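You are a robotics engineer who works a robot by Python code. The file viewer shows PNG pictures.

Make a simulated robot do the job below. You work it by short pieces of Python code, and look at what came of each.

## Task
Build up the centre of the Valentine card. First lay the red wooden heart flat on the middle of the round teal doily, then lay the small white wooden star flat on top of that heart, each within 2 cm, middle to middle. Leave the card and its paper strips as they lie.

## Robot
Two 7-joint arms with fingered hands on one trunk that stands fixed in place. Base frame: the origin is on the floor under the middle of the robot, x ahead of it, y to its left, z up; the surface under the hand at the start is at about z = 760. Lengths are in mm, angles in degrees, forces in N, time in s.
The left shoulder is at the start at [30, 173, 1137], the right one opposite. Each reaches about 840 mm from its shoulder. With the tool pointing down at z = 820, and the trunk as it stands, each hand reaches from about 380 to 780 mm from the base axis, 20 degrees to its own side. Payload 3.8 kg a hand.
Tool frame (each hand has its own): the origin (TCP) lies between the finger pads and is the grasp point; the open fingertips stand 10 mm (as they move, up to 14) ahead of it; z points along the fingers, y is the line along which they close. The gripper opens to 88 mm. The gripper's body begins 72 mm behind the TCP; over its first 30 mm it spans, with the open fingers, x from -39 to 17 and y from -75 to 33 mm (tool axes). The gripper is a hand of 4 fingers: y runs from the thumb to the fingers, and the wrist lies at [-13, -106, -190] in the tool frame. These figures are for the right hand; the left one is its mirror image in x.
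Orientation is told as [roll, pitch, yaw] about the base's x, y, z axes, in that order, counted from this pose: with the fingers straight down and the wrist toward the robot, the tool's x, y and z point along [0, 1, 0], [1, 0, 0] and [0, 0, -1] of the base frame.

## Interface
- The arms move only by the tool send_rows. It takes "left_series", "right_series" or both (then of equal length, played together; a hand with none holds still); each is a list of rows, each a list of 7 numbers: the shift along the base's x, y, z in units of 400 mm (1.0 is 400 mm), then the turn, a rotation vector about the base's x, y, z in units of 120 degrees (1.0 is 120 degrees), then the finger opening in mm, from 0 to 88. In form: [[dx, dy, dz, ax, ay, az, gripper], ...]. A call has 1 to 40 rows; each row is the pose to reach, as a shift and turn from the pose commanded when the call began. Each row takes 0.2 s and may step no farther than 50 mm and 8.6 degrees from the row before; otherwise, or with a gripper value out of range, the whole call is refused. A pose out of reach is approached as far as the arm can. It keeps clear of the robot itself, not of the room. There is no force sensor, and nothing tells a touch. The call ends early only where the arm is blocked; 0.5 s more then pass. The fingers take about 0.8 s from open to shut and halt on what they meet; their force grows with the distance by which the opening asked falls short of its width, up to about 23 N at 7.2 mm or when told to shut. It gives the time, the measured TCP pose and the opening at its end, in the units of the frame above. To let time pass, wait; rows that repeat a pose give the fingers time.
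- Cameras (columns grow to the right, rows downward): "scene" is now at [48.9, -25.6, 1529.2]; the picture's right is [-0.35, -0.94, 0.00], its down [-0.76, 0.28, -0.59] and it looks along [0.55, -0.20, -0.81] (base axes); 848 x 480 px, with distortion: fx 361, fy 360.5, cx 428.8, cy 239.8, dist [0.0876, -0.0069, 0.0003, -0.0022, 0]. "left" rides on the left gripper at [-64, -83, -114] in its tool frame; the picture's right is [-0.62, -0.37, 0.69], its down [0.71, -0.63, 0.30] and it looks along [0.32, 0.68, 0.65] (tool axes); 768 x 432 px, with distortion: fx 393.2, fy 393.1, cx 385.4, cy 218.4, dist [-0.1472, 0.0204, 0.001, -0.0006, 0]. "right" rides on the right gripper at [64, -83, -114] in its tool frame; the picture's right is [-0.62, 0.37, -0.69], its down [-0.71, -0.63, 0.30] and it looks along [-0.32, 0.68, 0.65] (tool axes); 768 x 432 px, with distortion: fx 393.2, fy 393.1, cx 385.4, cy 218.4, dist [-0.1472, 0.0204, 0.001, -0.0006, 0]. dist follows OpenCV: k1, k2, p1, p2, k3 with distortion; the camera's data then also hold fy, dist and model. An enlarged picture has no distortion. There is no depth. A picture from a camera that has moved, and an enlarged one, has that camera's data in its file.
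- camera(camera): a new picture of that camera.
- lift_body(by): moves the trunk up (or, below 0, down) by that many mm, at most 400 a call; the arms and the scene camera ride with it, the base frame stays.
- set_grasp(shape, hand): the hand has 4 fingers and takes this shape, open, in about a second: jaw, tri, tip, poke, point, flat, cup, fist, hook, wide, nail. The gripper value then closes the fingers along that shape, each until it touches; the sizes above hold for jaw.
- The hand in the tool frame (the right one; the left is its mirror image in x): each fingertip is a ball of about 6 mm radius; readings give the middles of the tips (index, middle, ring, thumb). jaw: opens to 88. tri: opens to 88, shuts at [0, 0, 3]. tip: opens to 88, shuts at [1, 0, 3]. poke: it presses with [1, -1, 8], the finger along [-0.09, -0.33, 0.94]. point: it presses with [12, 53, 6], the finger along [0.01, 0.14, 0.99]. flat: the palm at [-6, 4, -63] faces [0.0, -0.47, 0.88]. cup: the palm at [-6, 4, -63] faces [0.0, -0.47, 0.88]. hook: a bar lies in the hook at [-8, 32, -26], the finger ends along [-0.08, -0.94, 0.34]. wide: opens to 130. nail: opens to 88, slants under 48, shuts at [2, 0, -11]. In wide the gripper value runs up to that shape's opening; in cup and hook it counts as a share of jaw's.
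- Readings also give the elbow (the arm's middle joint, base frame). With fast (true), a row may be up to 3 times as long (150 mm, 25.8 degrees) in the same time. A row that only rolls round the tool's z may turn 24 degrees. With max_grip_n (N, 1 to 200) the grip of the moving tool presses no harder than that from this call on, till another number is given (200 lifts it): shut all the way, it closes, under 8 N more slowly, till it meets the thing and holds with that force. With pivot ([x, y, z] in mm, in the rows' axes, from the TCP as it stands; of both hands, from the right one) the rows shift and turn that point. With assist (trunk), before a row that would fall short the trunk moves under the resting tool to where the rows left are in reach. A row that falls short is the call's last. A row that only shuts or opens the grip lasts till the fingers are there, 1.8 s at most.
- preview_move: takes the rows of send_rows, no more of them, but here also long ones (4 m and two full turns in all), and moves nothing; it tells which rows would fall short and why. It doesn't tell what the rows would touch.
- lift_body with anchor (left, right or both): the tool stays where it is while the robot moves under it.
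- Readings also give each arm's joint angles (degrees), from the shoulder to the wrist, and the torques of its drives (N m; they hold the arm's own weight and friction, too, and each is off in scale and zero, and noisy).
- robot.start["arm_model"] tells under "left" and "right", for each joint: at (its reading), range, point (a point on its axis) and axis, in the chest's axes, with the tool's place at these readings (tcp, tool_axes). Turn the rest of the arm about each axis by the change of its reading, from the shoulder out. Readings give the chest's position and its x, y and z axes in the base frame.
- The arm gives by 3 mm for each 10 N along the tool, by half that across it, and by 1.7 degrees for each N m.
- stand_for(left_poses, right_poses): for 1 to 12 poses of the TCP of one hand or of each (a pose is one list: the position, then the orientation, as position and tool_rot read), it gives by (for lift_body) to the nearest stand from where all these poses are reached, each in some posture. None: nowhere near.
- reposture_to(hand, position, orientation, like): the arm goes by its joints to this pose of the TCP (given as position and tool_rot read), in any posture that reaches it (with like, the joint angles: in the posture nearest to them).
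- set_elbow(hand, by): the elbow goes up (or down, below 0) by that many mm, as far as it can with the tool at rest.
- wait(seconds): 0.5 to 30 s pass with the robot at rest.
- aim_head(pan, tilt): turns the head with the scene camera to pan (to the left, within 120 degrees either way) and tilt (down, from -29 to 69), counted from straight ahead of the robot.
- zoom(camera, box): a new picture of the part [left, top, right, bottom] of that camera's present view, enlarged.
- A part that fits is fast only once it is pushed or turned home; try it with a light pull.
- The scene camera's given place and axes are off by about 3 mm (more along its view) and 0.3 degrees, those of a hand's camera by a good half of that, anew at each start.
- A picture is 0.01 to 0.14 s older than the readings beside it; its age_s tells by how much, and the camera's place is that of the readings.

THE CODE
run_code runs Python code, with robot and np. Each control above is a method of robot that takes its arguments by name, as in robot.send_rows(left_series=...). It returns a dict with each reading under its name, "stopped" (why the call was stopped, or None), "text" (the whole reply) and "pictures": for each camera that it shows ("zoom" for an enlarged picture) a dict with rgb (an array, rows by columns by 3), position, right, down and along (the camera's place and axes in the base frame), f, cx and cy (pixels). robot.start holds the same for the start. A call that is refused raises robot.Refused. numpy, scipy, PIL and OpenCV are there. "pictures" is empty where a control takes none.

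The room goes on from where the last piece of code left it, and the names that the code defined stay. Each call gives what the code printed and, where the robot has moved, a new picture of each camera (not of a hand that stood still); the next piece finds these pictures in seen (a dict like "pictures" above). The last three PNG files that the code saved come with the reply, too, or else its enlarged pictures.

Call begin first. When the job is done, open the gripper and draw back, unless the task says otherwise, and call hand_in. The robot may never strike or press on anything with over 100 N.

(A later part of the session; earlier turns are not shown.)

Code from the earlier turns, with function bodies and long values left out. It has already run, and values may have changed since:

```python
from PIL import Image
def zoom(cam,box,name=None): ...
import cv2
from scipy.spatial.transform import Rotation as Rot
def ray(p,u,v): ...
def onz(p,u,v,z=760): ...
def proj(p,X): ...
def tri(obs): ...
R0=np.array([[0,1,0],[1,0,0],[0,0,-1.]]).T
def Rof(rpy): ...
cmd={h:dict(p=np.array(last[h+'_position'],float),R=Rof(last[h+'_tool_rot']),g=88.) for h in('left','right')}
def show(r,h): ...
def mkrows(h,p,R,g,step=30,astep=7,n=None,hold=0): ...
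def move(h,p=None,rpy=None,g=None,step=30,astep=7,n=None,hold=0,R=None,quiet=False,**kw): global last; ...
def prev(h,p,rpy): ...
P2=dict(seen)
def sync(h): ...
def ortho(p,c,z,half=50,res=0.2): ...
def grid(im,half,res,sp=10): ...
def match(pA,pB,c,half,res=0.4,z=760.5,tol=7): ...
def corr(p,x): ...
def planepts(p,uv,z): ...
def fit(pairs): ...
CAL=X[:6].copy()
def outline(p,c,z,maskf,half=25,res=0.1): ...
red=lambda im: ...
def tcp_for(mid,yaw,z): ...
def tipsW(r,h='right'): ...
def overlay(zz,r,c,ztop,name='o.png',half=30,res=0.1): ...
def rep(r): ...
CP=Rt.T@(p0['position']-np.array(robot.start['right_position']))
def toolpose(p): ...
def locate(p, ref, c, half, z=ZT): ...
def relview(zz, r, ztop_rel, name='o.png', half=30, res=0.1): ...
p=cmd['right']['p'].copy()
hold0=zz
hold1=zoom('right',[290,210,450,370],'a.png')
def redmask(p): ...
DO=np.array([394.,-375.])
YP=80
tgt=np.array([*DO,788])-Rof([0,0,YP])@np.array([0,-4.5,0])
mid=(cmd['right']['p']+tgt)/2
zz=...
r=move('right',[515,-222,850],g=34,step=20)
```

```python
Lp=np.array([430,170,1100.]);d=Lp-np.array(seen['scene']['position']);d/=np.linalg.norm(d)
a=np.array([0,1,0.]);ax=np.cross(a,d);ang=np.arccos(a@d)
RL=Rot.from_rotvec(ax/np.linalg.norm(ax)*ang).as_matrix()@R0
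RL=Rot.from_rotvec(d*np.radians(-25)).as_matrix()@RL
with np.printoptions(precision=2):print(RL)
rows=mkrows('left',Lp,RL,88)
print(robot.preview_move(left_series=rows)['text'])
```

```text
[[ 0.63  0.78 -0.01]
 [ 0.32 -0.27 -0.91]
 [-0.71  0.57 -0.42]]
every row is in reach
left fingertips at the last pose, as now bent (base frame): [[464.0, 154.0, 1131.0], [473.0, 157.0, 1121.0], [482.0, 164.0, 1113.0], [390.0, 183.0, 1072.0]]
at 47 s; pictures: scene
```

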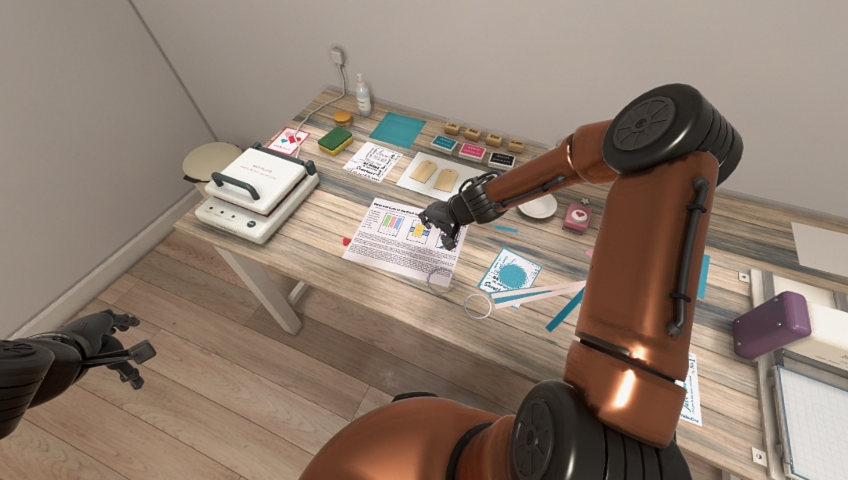

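```python
r=move('left',Lp,R=RL)
robot.set_grasp(shape='nail',hand='left')
outs=[]
for g in [32,20,12]:
    r=move('left',g=g,hold=1);print(r['left_fingertips'])
    sc=robot.camera(camera='scene')['pictures']['scene']
    u=proj(sc,Lp+RL@np.array([0,0,-12]))
    z=zoom('scene',[int(u[0]-40),int(u[1]-30),int(u[0]+40),int(u[1]+30)])
    # resample in the tool's y-z plane
    Rm=Rof(r['left_tool_rot']);pm=np.array(r['left_position'])
    res=0.08;ys=np.arange(-45,45,res);zs=np.arange(-35,10,res)
    Y,Z=np.meshgrid(ys,zs);W=pm+Y[...,None]*Rm[:,1]+Z[...,None]*Rm[:,2]-2*Rm[:,0]-z['position']
    uu=(z['f']*(W@z['right'])/(W@z['along'])+z['cx']).astype(np.float32);vv=(z['f']*(W@z['down'])/(W@z['along'])+z['cy']).astype(np.float32)
    im=cv2.remap(np.ascontiguousarray(z['rgb']),uu,vv,cv2.INTER_CUBIC)
    im=(255*(im/255.)**0.6).astype(np.uint8)
    for k in range(-45,45,5): im[:,int((k+45)/res)]=(im[:,int((k+45)/res)]*0.7+76).astype(np.uint8)
    for k in range(-35,10,5): im[int((k+35)/res)]=(im[int((k+35)/res)]*0.7+76).astype(np.uint8)
    Image.fromarray(im).save(f'n{g}.png')
```

```text
t 50.0 left [431.5, 168.3, 1100.0] [-58.9, -34.3, -19.5] w 87.6 stopped None
t 52.7 left [431.5, 168.8, 1099.8] [-58.9, -34.2, -19.4] w 31.0 stopped None
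[[-1.4, 22.9, -10.6], [7.3, -3.0, -39.9], [21.0, -6.4, -46.9], [-0.8, -22.1, -11.0]]
t 53.9 left [431.5, 168.7, 1099.8] [-58.9, -34.2, -19.4] w 20.2 stopped None
[[-1.7, 15.3, -10.8], [7.3, -3.0, -39.9], [21.0, -6.4, -46.9], [-1.8, -16.3, -11.5]]
t 55.1 left [431.5, 168.8, 1099.8] [-58.9, -34.2, -19.4] w 11.3 stopped None
[[-2.7, 10.6, -11.9], [7.3, -3.0, -39.9], [21.0, -6.4, -46.9], [-2.1, -11.3, -11.6]]
at 55 s; pictures: scene, left, n32.png, n20.png, n12.png
```

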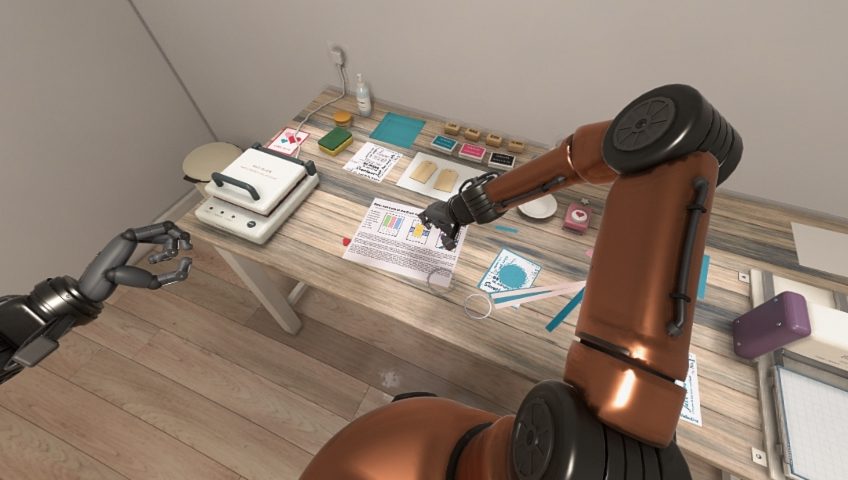

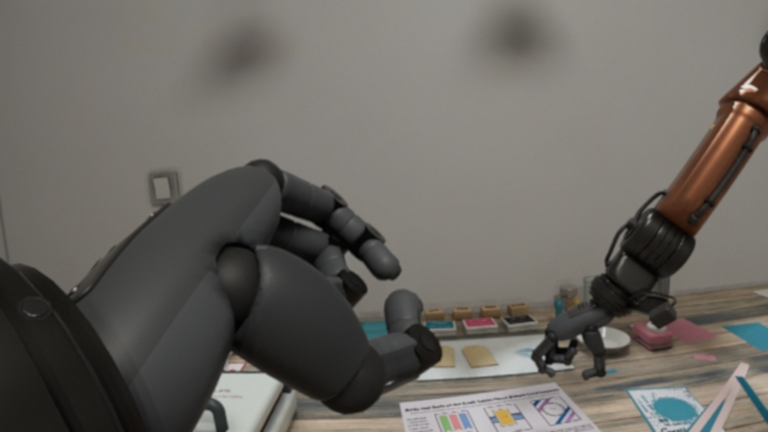

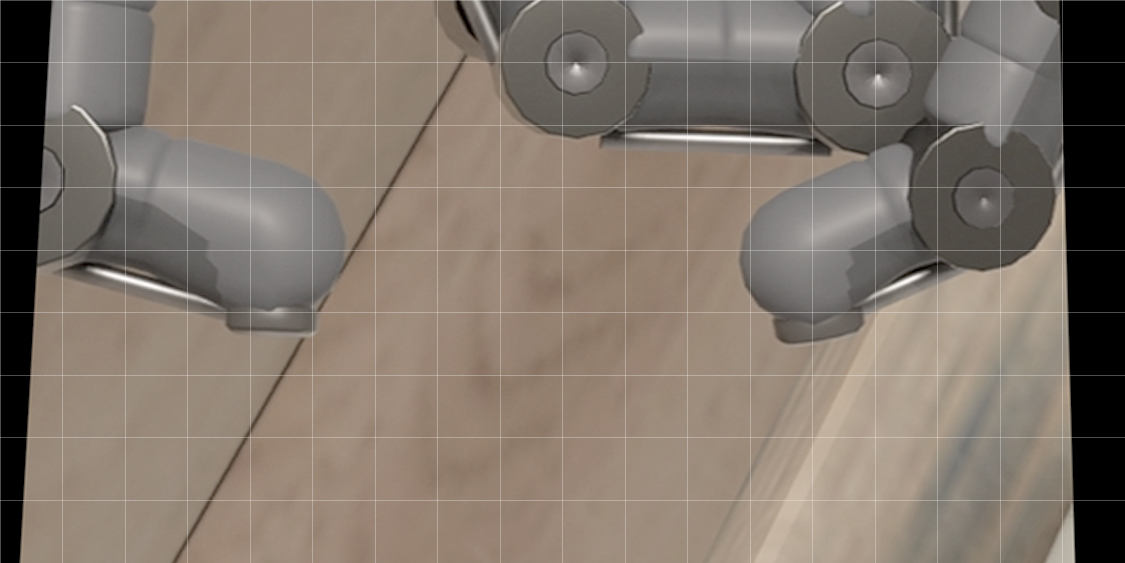

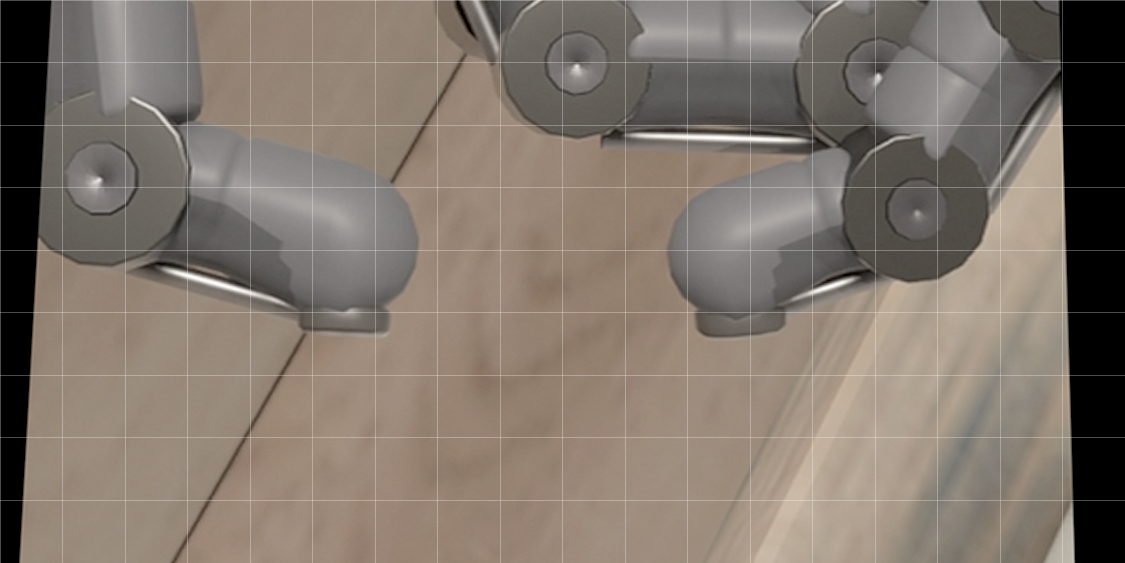

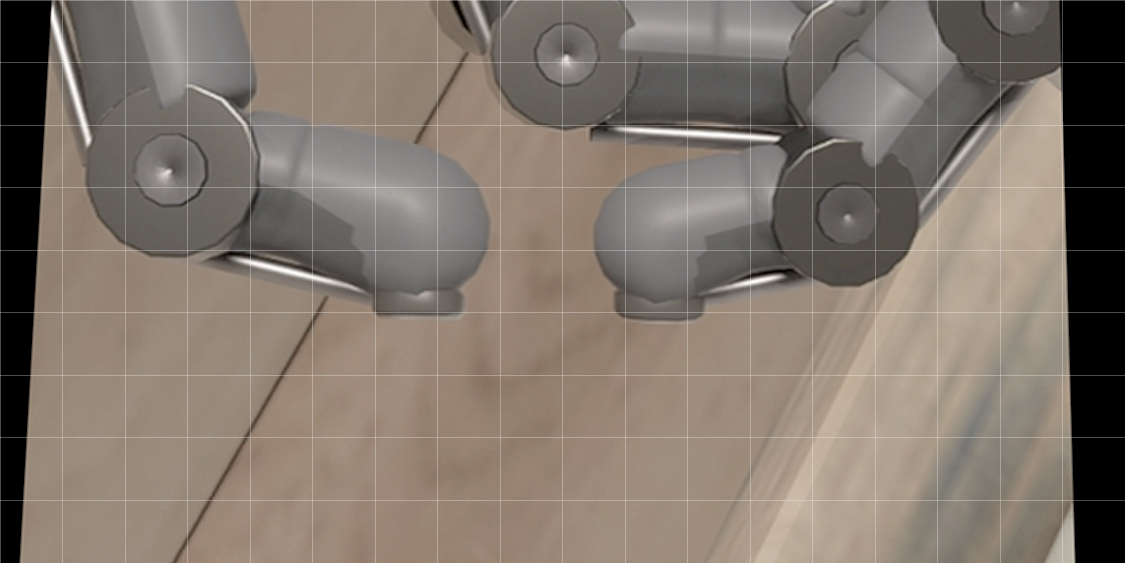

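```python
def side(g,z0=-30):
    r=move('left',g=g,hold=1,quiet=True);print(g,r['left_gripper_width'],r['left_fingertips'])
    sc=robot.camera(camera='scene')['pictures']['scene']
    u=proj(sc,Lp+RL@np.array([0,0,-5]))
    z=zoom('scene',[int(u[0]-40),int(u[1]-30),int(u[0]+40),int(u[1]+30)])
    Rm=Rof(r['left_tool_rot']);pm=np.array(r['left_position'])
    res=0.1;ys=np.arange(-40,40,res);zs=np.arange(z0,z0+45,res)
    Y,Z=np.meshgrid(ys,zs);W=pm+Y[...,None]*Rm[:,1]+Z[...,None]*Rm[:,2]-2*Rm[:,0]-z['position']
    uu=(z['f']*(W@z['right'])/(W@z['along'])+z['cx']).astype(np.float32);vv=(z['f']*(W@z['down'])/(W@z['along'])+z['cy']).astype(np.float32)
    im=cv2.remap(np.ascontiguousarray(z['rgb']),uu,vv,cv2.INTER_CUBIC)
    im=(255*(im/255.)**0.6).astype(np.uint8)
    im[:,::50]=(im[:,::50]*0.7+76).astype(np.uint8);im[::50]=(im[::50]*0.7+76).astype(np.uint8)
    return im
for sh in ['tip','tri']:
    robot.set_grasp(shape=sh,hand='left');print(sh)
    Image.fromarray(np.vstack([side(30),side(18)])).save(sh+'.png')
```

```text
tip
30 26.4 [[0.0, 18.0, 2.8], [7.4, -4.6, -40.1], [21.0, -6.4, -46.9], [0.0, -19.6, 3.1]]
18 16.6 [[-0.1, 14.4, 2.8], [6.9, -2.9, -40.0], [21.0, -6.4, -46.9], [0.1, -13.5, 2.2]]
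tri
30 30.0 [[-7.2, 20.9, 3.2], [7.6, 21.2, 2.3], [20.9, -5.7, -46.2], [-0.3, -21.1, 2.7]]
18 15.0 [[-7.1, 13.3, 3.2], [7.0, 13.9, 2.8], [21.4, -6.9, -47.0], [0.8, -14.2, 1.0]]
at 63 s; pictures: scene, left, tip.png, tri.png
```

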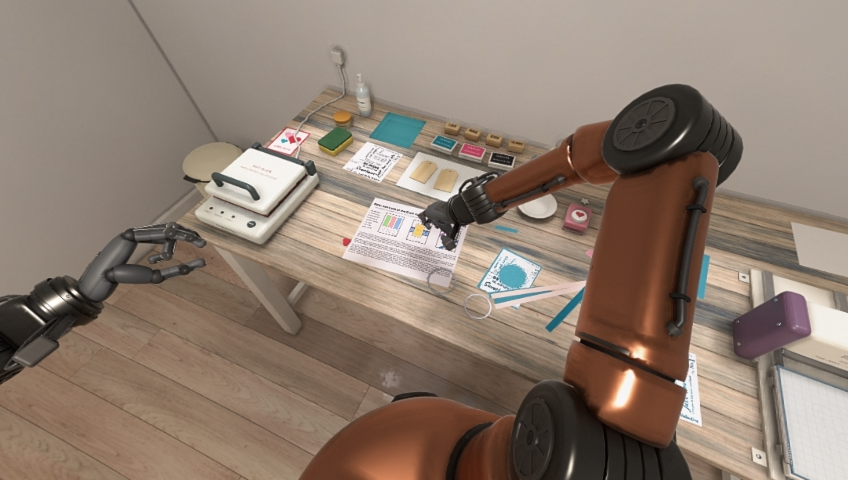

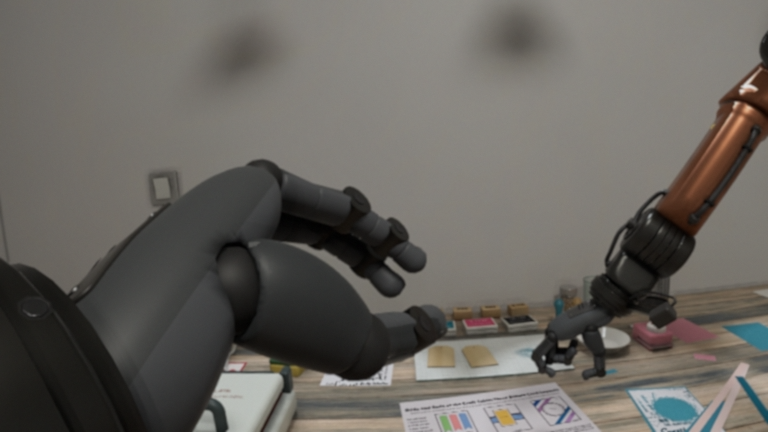

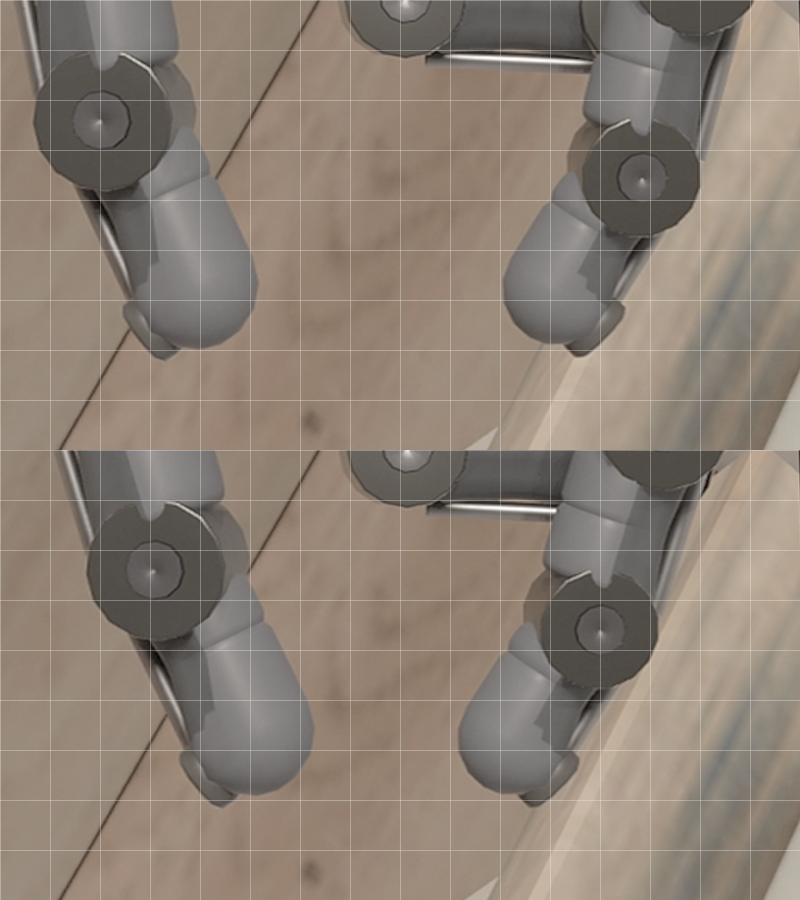

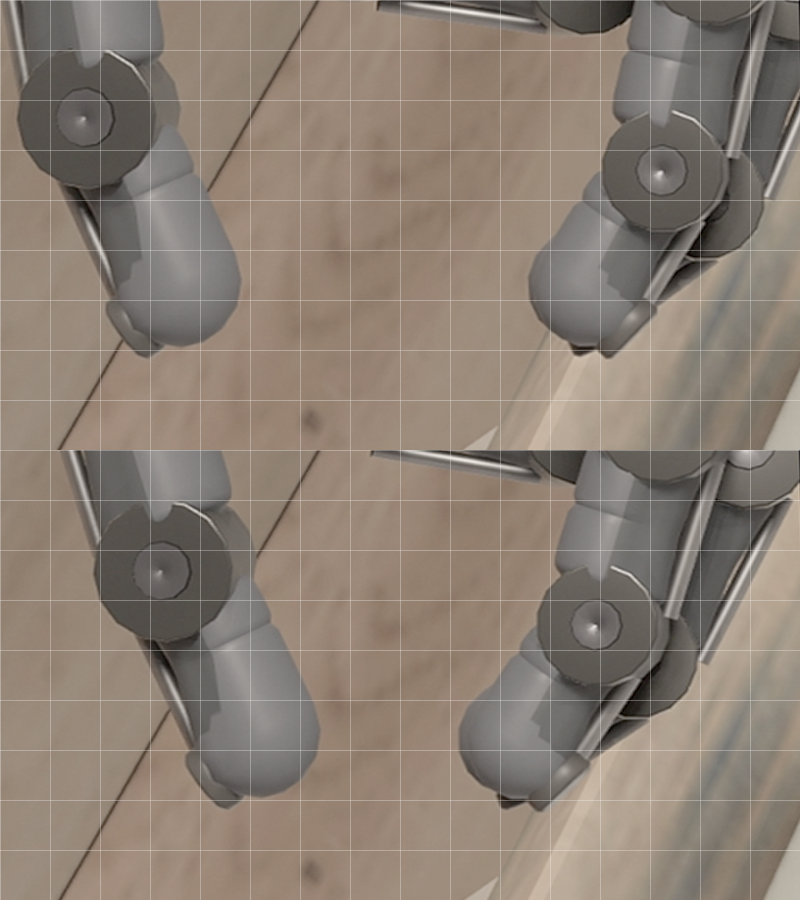

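```python
robot.set_grasp(shape='jaw',hand='left')
r=move('left',[380,320,1000],[0,0,10],g=88)
r=move('right',[600,-100,850],[0,0,-10],g=32,step=25,astep=5)
print(r['right_joint angles'],r['right_elbow'])
prev('right',[638,-18,810],[0,0,-45])
r=move('right',[638,-18,810],[0,0,-45],g=32,step=25,astep=5,hold=1)
print(r['right_joint angles'],r['right_elbow'])
hb=robot.camera(camera='right')['pictures']['right']
c=proj(hb,[636,-18,764]);print(c)
hzb=zoom('right',[int(c[0]-70),int(c[1]-50),int(c[0]+70),int(c[1]+50)],'a.png')
Image.fromarray(grid(ortho(corr(hzb,CAL),(636,-18),764.3,30,0.1),30,0.1,5)).save('o.png')
```

```text
t 67.4 left [378.9, 321.2, 999.9] [0.0, 0.4, 10.1] w 87.7 stopped None
t 70.0 right [600.6, -99.6, 850.7] [0.2, -0.1, -10.0] w 32.7 stopped None
[14.9, 64.6, 28.2, 92.5, -118.0, 44.8, 100.0] [332.3, -269.1, 1219.7]
every row is in reach
right fingertips at the last pose, as now bent (base frame): [[654.0, -33.0, 820.0], [631.0, -21.0, 850.0], [619.0, -29.0, 857.0], [623.0, -2.0, 821.0]]
t 72.2 right [639.0, -18.8, 809.4] [0.4, -0.3, -45.2] w 32.7 stopped None
[-3.9, 88.2, 29.3, 54.0, -101.3, 68.4, 111.5] [351.8, -130.0, 1129.7]
[302.3 314.8]
at 72 s; pictures: scene, right, left, a.png, o.png
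```

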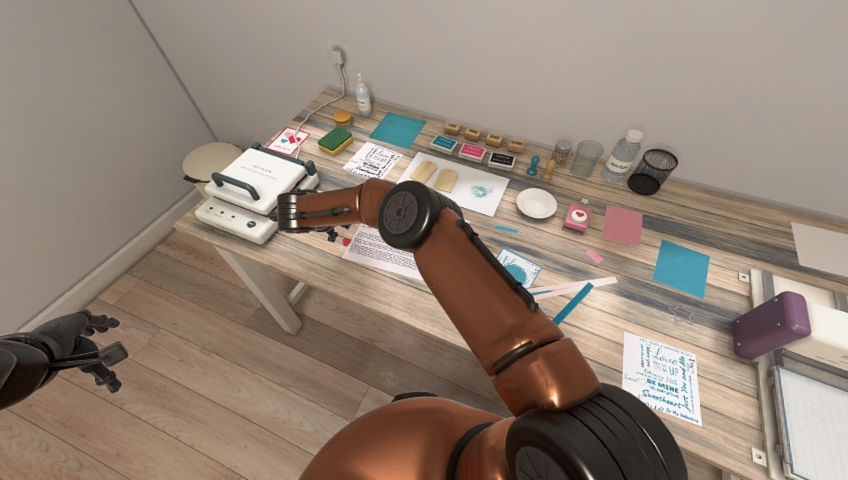

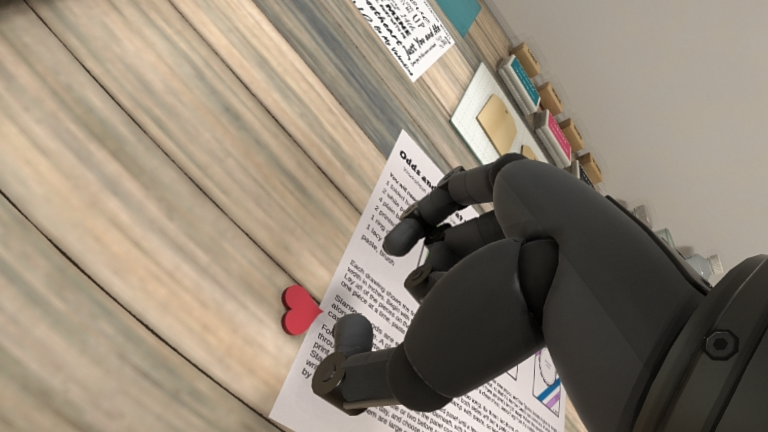

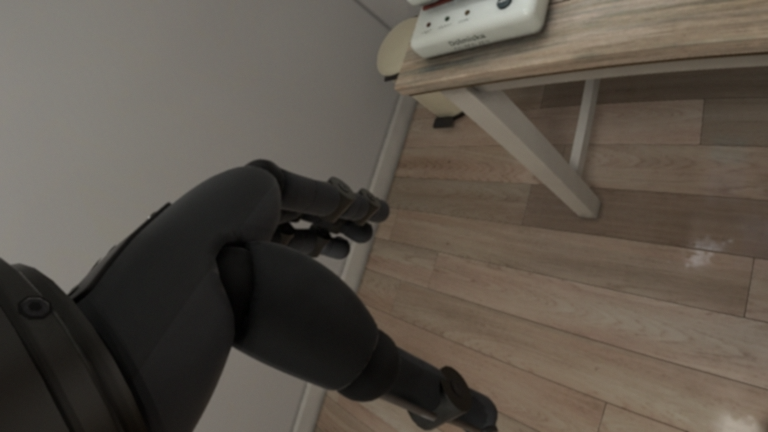

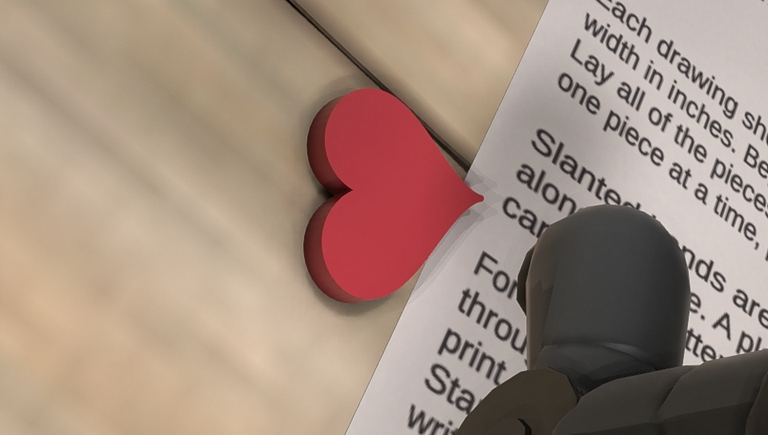

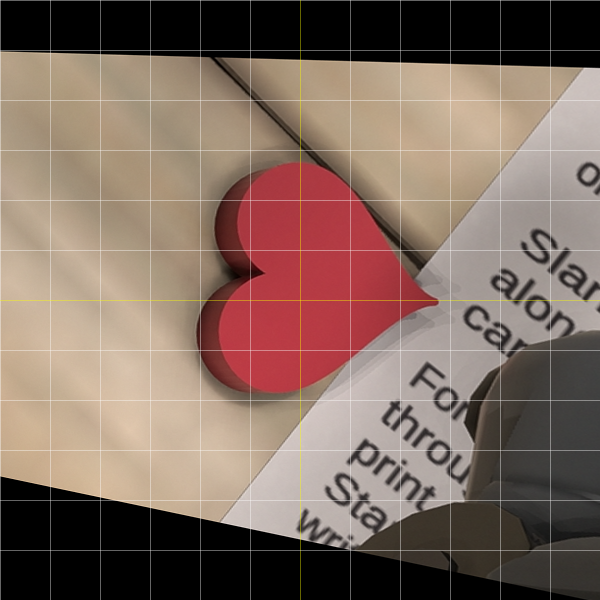

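```python
sc=P2['scene']
for n,uv,z in [('front right foot',(262,244),760),('rear right foot',(318,190),760),('top front right',(268,210),840),('top rear right',(312,170),840)]:
    print(n,onz(sc,*uv,z))
print(tri([(sc,262,243),(P2['left'],527,35)]))
o,cen=outline(hzb,(638,-18),764.3,red);print(cen)
print([(a,round(float(np.ptp(o@np.array([np.cos(np.radians(a)),np.sin(np.radians(a))]))),2)) for a in range(-65,-40,2)])
HY=-53
R=Rof([0,0,HY]);print('cam',np.array([636,-19,756])+R@CP)
prev('right',[636,-19,756],[0,0,HY])
```

```text
front right foot [709.3 184.  760. ]
rear right foot [851.7  17.2 760. ]
top front right [741.4 138.4 840. ]
top rear right [847.5  13.8 840. ]
(array([694.7, 176.6, 772.1]), [np.float64(6.202893511357246), np.float64(6.202893511357191)])
[638.  -18.5]
[(-65, 19.75), (-63, 19.77), (-61, 19.77), (-59, 19.83), (-57, 19.97), (-55, 20.15), (-53, 20.35), (-51, 20.56), (-49, 20.75), (-47, 20.93), (-45, 21.07), (-43, 21.32), (-41, 21.53)]
cam [635.5  85.9 870.6]
every row is in reach
right fingertips at the last pose, as now bent (base frame): [[650.0, -36.0, 766.0], [628.0, -21.0, 796.0], [615.0, -27.0, 803.0], [624.0, -1.0, 767.0]]
at 72 s; pictures: scene
```

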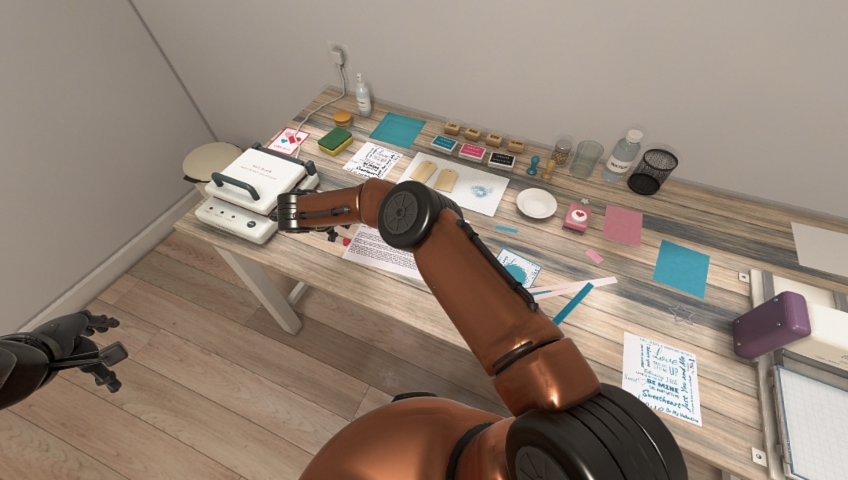

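```python
HY=-55;HM=np.array([635.8,-18.1])
r=move('right',tcp_for(HM,HY,785),[0,0,HY],g=29,step=12,astep=4)
r=move('right',tcp_for(HM,HY,764),step=6,hold=2);rep(r)
print(r['right_joint angles'])
zz=zoom('right',[290,210,450,370],'a.png')
relview(zz,r,0.5)
```

```text
t 73.2 right [634.6, -18.6, 785.6] [0.4, -0.2, -55.1] w 27.6 stopped None
t 75.0 right [635.5, -19.9, 764.9] [0.3, -0.2, -55.1] w 28.6 stopped None
[634.2 -19.2 764. ] [635.5, -19.9, 764.9] [0.3, -0.2, -55.1] 28.6 [1.3, 21.1, -10.3] [1.1, -21.3, -11.2] [-4.83, -16.53, 1.95, -2.75, -0.58, 0.09, 0.08]
[-6.8, 98.3, 28.4, 38.6, -98.1, 70.6, 113.5]
tool [635.9 -19.1 764.2] mid [636.7 -18.3 775. ]
at 75 s; pictures: scene, right, a.png, o.png
```

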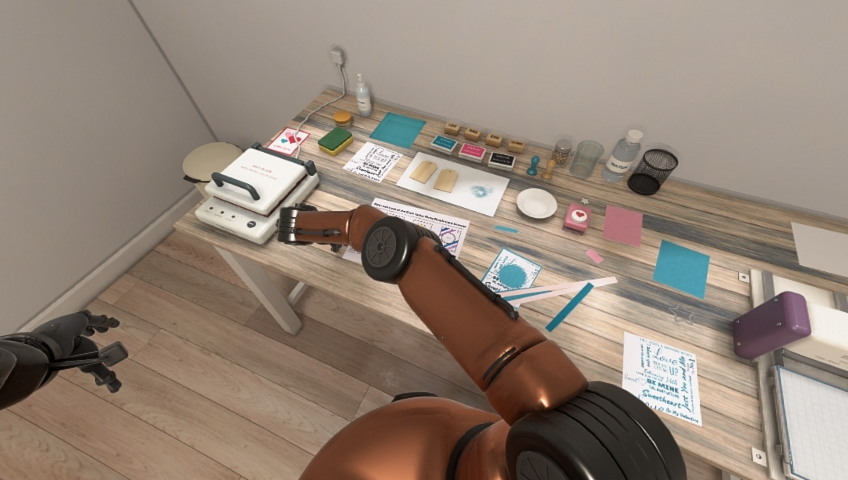

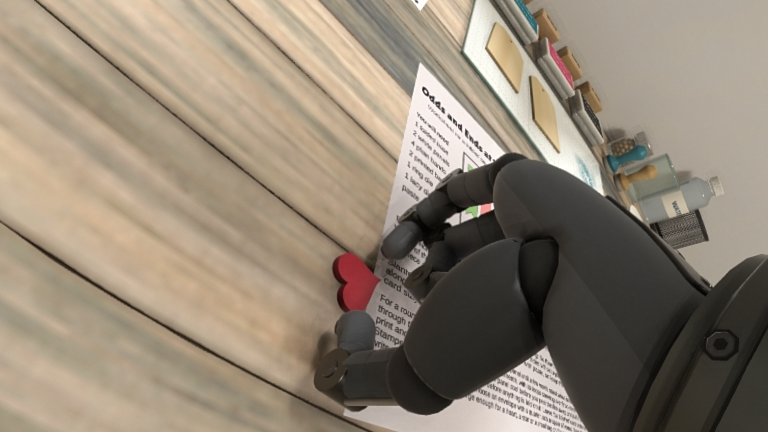

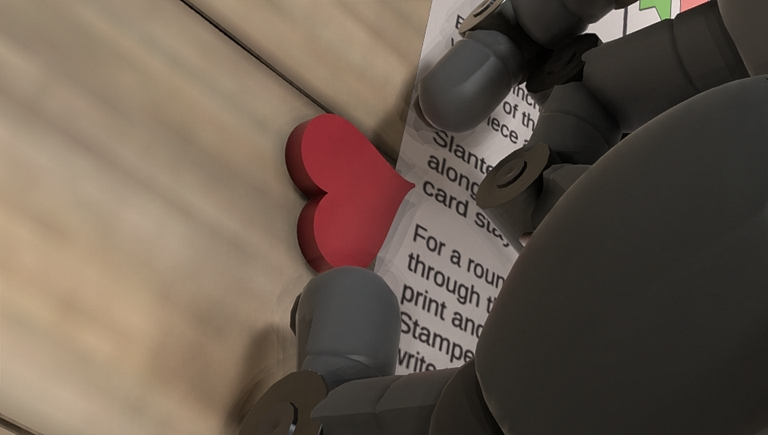

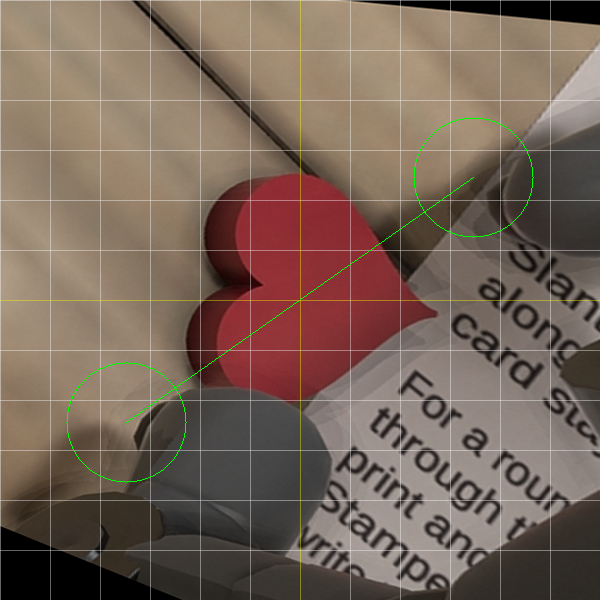

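```python
p=cmd['right']['p']+np.array([-1.0,-1.3,0])
move('right',p.copy(),quiet=True)
pics=[]
for z in [760,758,757]:
    p[2]=z
    r=move('right',p.copy(),hold=2,quiet=True);rep(r)
    pics.append((r,zoom('right',[290,210,450,370],'a.png')))
    tp,_=toolpose(pics[-1][1]);d=locate(pics[-1][1],pics[0][1],(625,-35),45)
    with np.printoptions(precision=2):print(tp,tp+d)
relview(pics[-1][1],r,7.3)
```

```text
[633.2 -20.5 760. ] [632.9, -19.7, 760.3] [0.3, -0.2, -55.1] 28.6 [1.3, 21.1, -10.3] [1.1, -21.3, -11.2] [-4.78, -16.6, 2.21, -2.47, -0.54, 0.15, 0.1]
711 [0. 0. 0.]
[634.93 -19.5  759.3 ] [634.93 -19.5  759.3 ]
[633.2 -20.5 758. ] [632.7, -19.0, 757.8] [0.3, -0.2, -55.1] 28.6 [1.3, 21.1, -10.3] [1.1, -21.3, -11.2] [-4.93, -15.85, 2.07, -2.65, -0.5, 0.09, 0.08]
234 [-0.9 -1.9  0. ]
[634.66 -20.64 757.92] [635.46 -19.58 757.13]
[633.2 -20.5 757. ] [634.2, -20.7, 756.4] [0.3, -0.2, -55.1] 28.6 [1.3, 21.1, -10.3] [1.1, -21.3, -11.2] [-4.89, -15.88, 1.96, -3.03, -0.55, 0.09, 0.1]
202 [-0.9 -0.7  0. ]
[634.98 -20.04 756.82] [635.88 -19.61 756.5 ]
tool [635.  -20.  756.8] mid [635.9 -19.3 767.6]
at 78 s; pictures: scene, right, a.png, o.png
```

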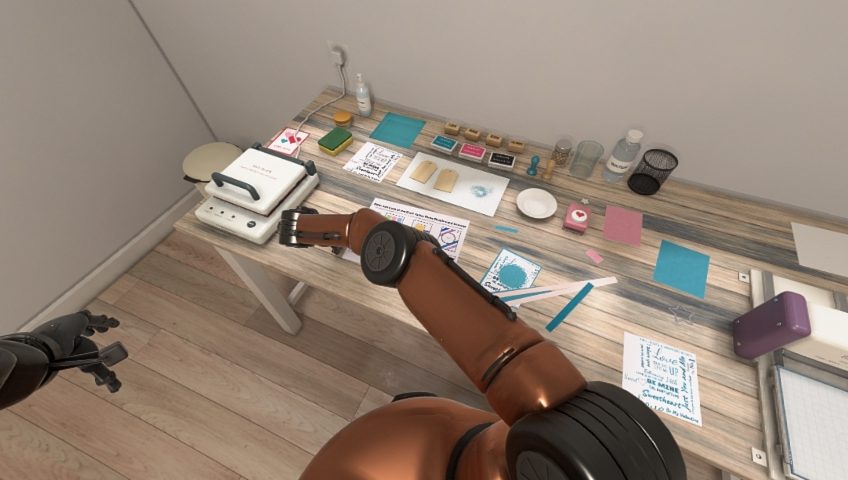

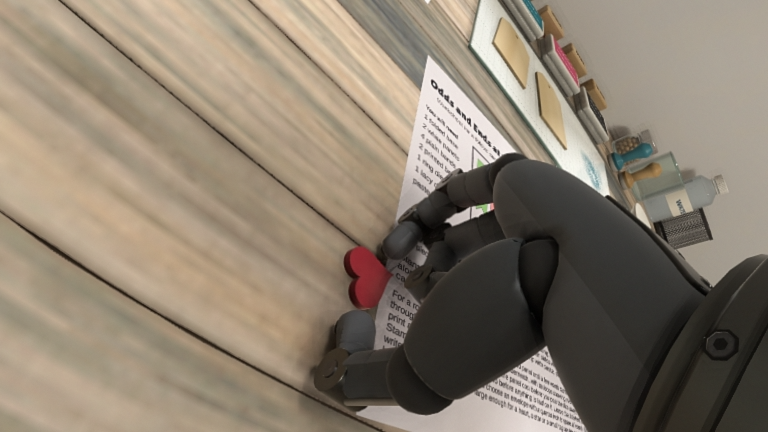

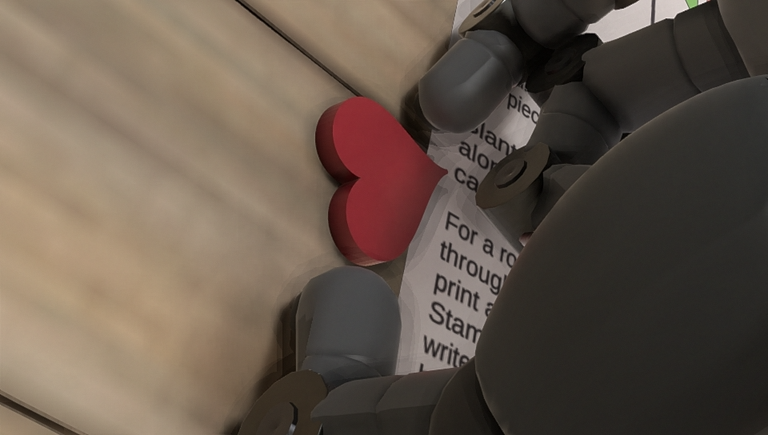

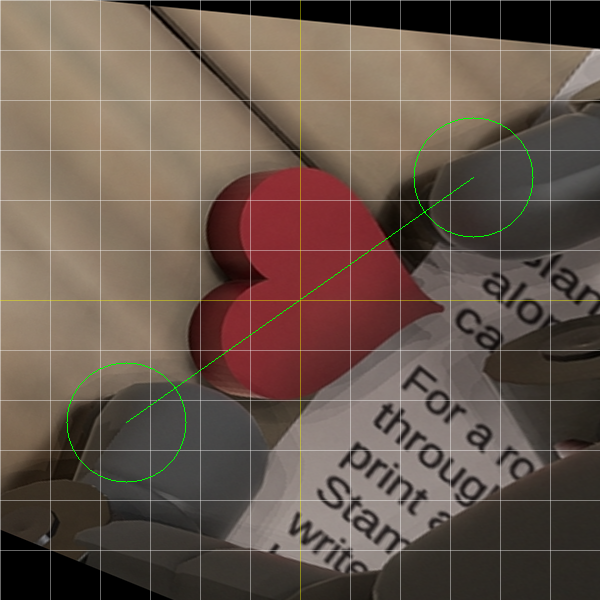

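```python
p[2]=760;move('right',p.copy(),quiet=True)
p[:2]+=np.array([-1.2,-1.6]);move('right',p.copy(),quiet=True)
for z in [758,757,756.3]:
    p[2]=z
    r=move('right',p.copy(),hold=2,quiet=True);rep(r)
    pics.append((r,zoom('right',[290,210,450,370],'a.png')))
    tp,_=toolpose(pics[-1][1]);d=locate(pics[-1][1],pics[0][1],(625,-35),45)
    with np.printoptions(precision=2):print(tp,tp+d)
relview(pics[-1][1],r,7.8)
```

```text
[632.  -22.1 758. ] [632.0, -21.9, 758.0] [0.3, -0.2, -55.1] 28.6 [1.3, 21.1, -10.3] [1.1, -21.3, -11.2] [-4.66, -16.47, 2.08, -2.6, -0.51, 0.1, 0.04]
279 [-0.1 -2.5  0. ]
[634.44 -23.21 759.  ] [634.34 -22.16 757.6 ]
[632.  -22.1 757. ] [633.3, -21.5, 756.8] [0.3, -0.2, -55.1] 28.6 [1.3, 21.1, -10.3] [1.1, -21.3, -11.2] [-5.29, -16.12, 2.17, -3.14, -0.48, 0.08, 0.01]
287 [-1.  -0.5  0. ]
[633.09 -21.83 756.63] [634.07 -21.81 756.16]
[632.  -22.1 756.3] [631.6, -22.8, 756.2] [0.3, -0.2, -55.1] 28.6 [1.3, 21.1, -10.3] [1.1, -21.3, -11.2] [-5.14, -16.35, 2.31, -2.76, -0.48, 0.11, 0.05]
285 [-0.3 -1.1  0. ]
[633.69 -23.09 756.27] [633.99 -22.34 755.93]
tool [633.7 -23.1 756.3] mid [634.6 -22.3 767. ]
at 81 s; pictures: scene, a.png, o.png
```

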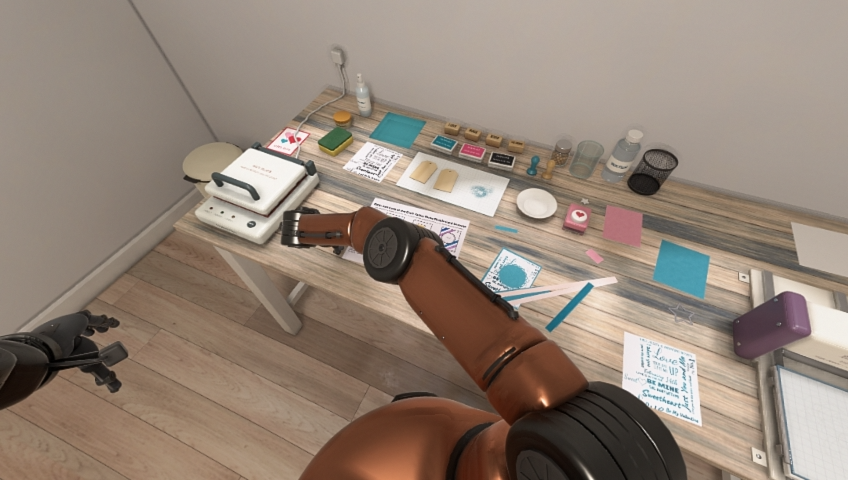

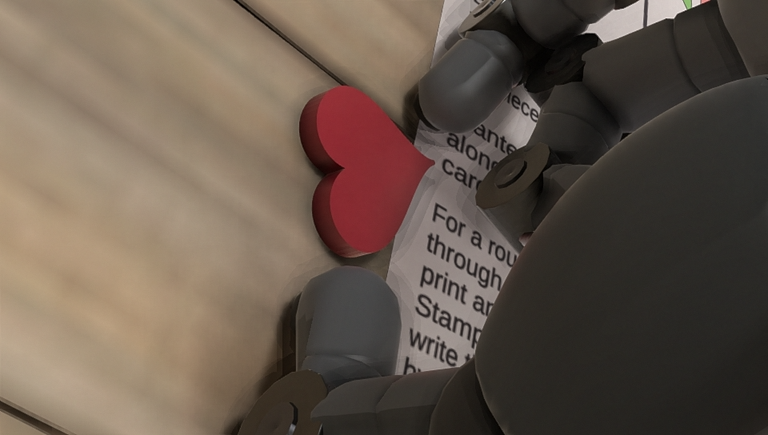

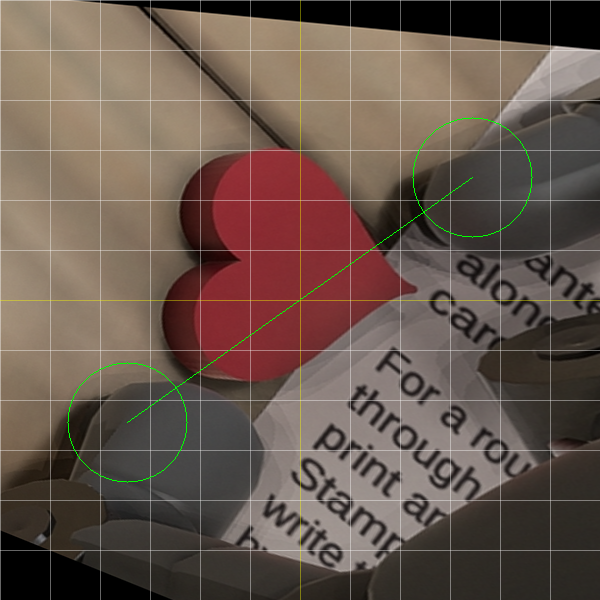

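```python
p[2]=760;move('right',p.copy(),quiet=True)
p[:2]+=np.array([0.7,0.8]);move('right',p.copy(),quiet=True)
for z in [758,757]:
    p[2]=z
    r=move('right',p.copy(),hold=2,quiet=True);rep(r)
    pics.append((r,zoom('right',[290,210,450,370],'a.png')))
    tp,_=toolpose(pics[-1][1]);d=locate(pics[-1][1],pics[0][1],(625,-35),45)
    with np.printoptions(precision=2):print(tp,tp+d)
relview(pics[-1][1],r,7.6)
```

```text
[632.7 -21.3 758. ] [633.6, -22.3, 757.7] [0.3, -0.2, -55.1] 28.6 [1.3, 21.1, -10.3] [1.1, -21.3, -11.2] [-5.15, -16.71, 2.3, -2.53, -0.53, 0.13, 0.01]
270 [-0.8 -1.3  0. ]
[634.75 -21.07 758.26] [635.36 -21.25 756.82]
[632.7 -21.3 757. ] [632.9, -21.6, 755.1] [0.3, -0.2, -55.1] 28.6 [1.3, 21.1, -10.3] [1.1, -21.3, -11.2] [-4.87, -16.14, 2.02, -2.89, -0.51, 0.09, 0.1]
205 [0.7 0.2 0. ]
[636.14 -21.55 754.74] [635.52 -20.99 755.48]
tool [636.1 -21.6 754.7] mid [637.  -20.8 765.5]
at 84 s; pictures: scene, a.png, o.png
```

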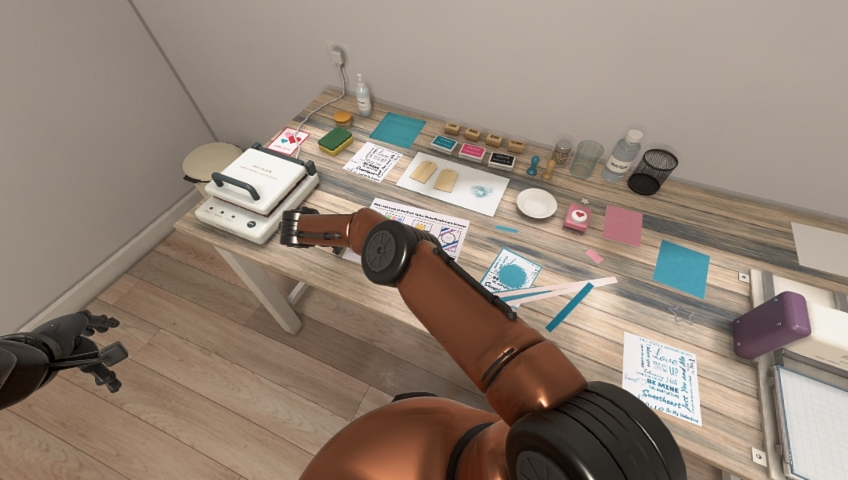

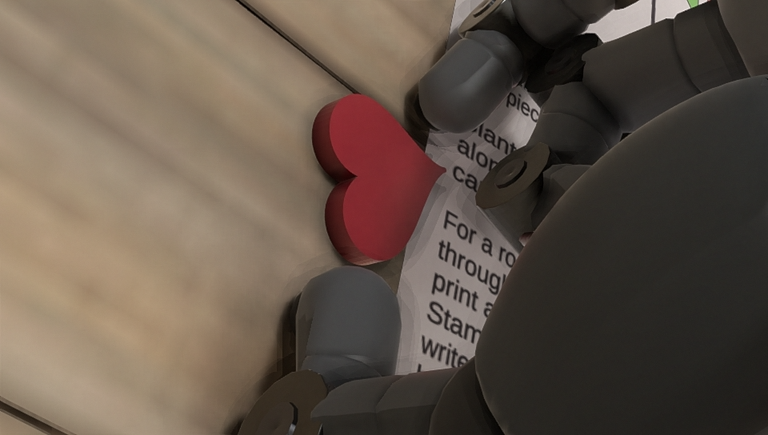

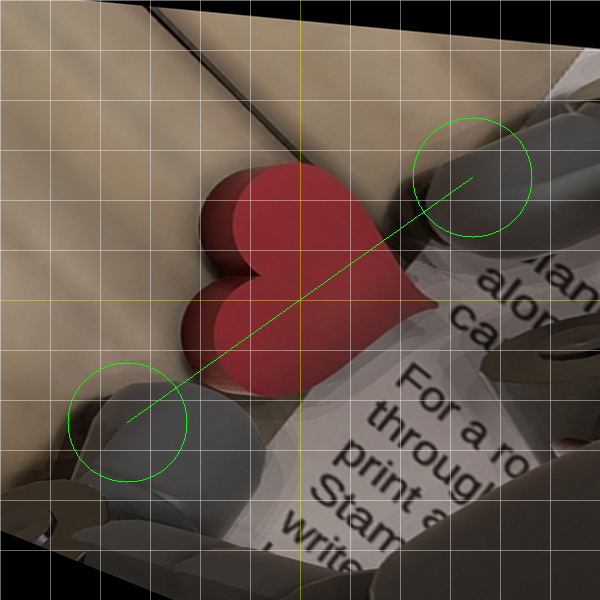

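```python
def shift(pA,pB,box):
    l,t,rr,b=box
    A=cv2.cvtColor(np.ascontiguousarray(pA['rgb']),cv2.COLOR_RGB2GRAY).astype(np.float32)
    B=cv2.cvtColor(np.ascontiguousarray(pB['rgb']),cv2.COLOR_RGB2GRAY).astype(np.float32)
    T=A[t:b,l:rr];Sx=B[max(t-12,0):b+12,l-12:rr+12]
    m=cv2.matchTemplate(Sx,T,cv2.TM_CCOEFF_NORMED);y,x=np.unravel_index(m.argmax(),m.shape)
    sub=lambda a,b_,c:0.5*(a-c)/(a-2*b_+c)
    dx=x-12+(sub(*m[y,x-1:x+2]) if 0<x<m.shape[1]-1 else 0);dy=y-min(t,12)+(sub(*m[y-1:y+2,x]) if 0<y<m.shape[0]-1 else 0)
    return round(float(dx),1),round(float(dy),1)
IB=(450,25,540,105);TB=(305,290,392,400)
for r_,q in pics: print(shift(pics[0][1],q,IB),shift(pics[0][1],q,TB))
for z in [756.5,756,755.5,755]:
    p[2]=z
    r=move('right',p.copy(),hold=1,quiet=True);rep(r)
    q=zoom('right',[290,210,450,370],'a.png');pics.append((r,q))
    tp,_=toolpose(q);d=locate(q,pics[0][1],(625,-35),45)
    a,b=shift(pics[0][1],q,IB),shift(pics[0][1],q,TB)
    with np.printoptions(precision=2):print(tp+d,a,b)
    if max(np.abs(a).max(),np.abs(b).max())>1.0: break
```

```text
(-0.0, -0.0) (-0.0, 0.0)
(0.2, -0.2) (0.0, 0.0)
(0.3, -0.2) (0.0, 0.0)
(0.4, 0.1) (-0.0, 0.0)
(0.3, -0.2) (0.0, 0.0)
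(0.3, -0.2) (-0.0, 0.0)
(0.2, -0.1) (-0.0, 0.0)
(0.4, -0.2) (0.0, 0.0)
[632.7 -21.3 756.5] [632.6, -21.5, 754.8] [0.3, -0.2, -55.0] 28.6 [1.3, 21.1, -10.3] [1.1, -21.3, -11.2] [-4.78, -16.32, 2.03, -2.49, -0.49, 0.11, 0.08]
199 [-0.5  1.2  0. ]
[634.87 -20.75 755.09] (0.3, -0.2) (0.0, 0.0)
[632.7 -21.3 756. ] [632.8, -21.6, 754.7] [0.3, -0.1, -55.0] 28.9 [0.8, 20.0, -11.6] [1.1, -21.3, -11.2] [-4.8, -15.8, 2.04, -3.12, -0.42, -0.01, -0.01]
196 [-0.5  1.2  0. ]
[635.09 -20.67 755.02] (0.4, -0.1) (0.0, 0.0)
[632.7 -21.3 755.5] [632.8, -21.4, 754.7] [0.3, -0.1, -55.0] 28.9 [0.8, 20.0, -11.6] [1.1, -21.3, -11.2] [-4.52, -15.47, 2.31, -2.68, -0.45, 0.03, 0.03]
190 [-0.5  1.2  0. ]
[635.12 -20.65 754.92] (1.7, 1.0) (-0.1, -0.1)
at 85 s; pictures: scene, a.png
```

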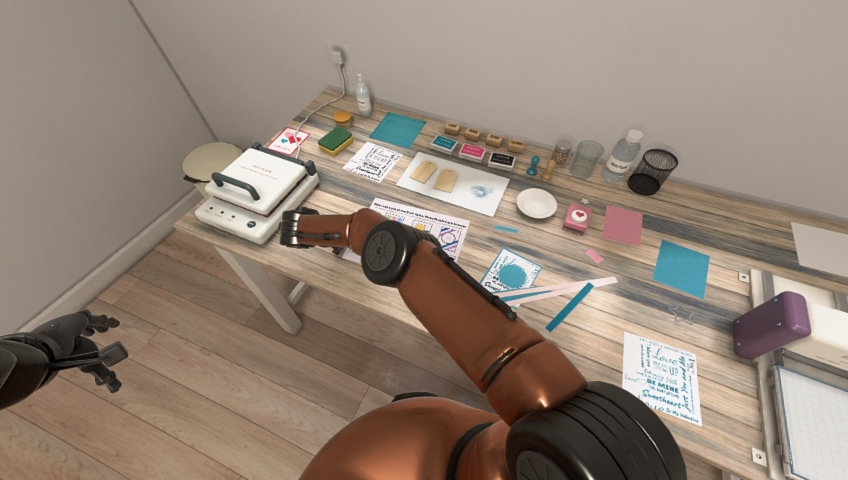

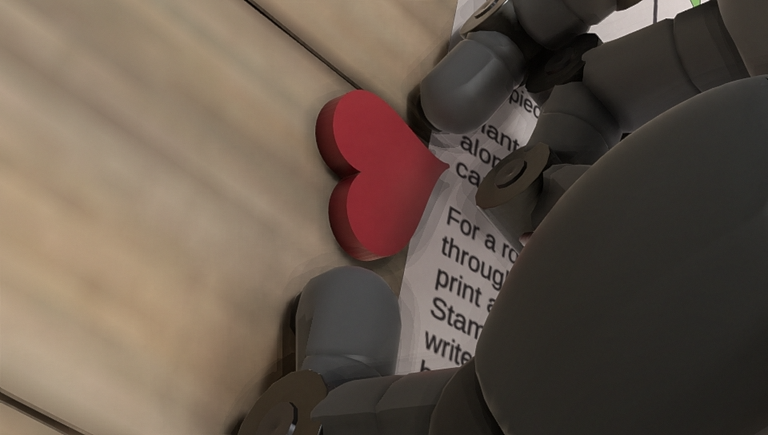

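```python
p[2]=756.3
r=move('right',p.copy(),hold=1,quiet=True);rep(r)
r=move('right',g=0,hold=3,quiet=True,max_grip_n=3);rep(r)
q1=zoom('right',[290,210,450,370],'a.png')
r=robot.wait(seconds=1.5);rep(r)
q2=zoom('right',[290,210,450,370],'b.png')
```

```text
[632.7 -21.3 756.3] [632.9, -21.3, 755.0] [0.3, -0.1, -55.0] 28.9 [0.8, 20.0, -11.6] [1.1, -21.3, -11.2] [-5.0, -16.22, 1.89, -3.3, -0.47, 0.11, 0.02]
[632.7 -21.3 756.3] [634.5, -21.5, 757.5] [0.4, -0.1, -55.0] 14.8 [1.4, 11.8, -9.9] [2.6, -15.9, -10.2] [-3.93, -15.46, 1.72, -2.37, -0.36, 0.15, 0.05]
[632.7 -21.3 756.3] [634.5, -21.5, 757.5] [0.4, -0.1, -55.0] 14.8 [1.4, 11.8, -9.9] [2.6, -15.9, -10.2] [-3.88, -15.02, 1.77, -2.68, -0.4, 0.12, 0.02]
at 89 s; pictures: scene, right, a.png, b.png
```

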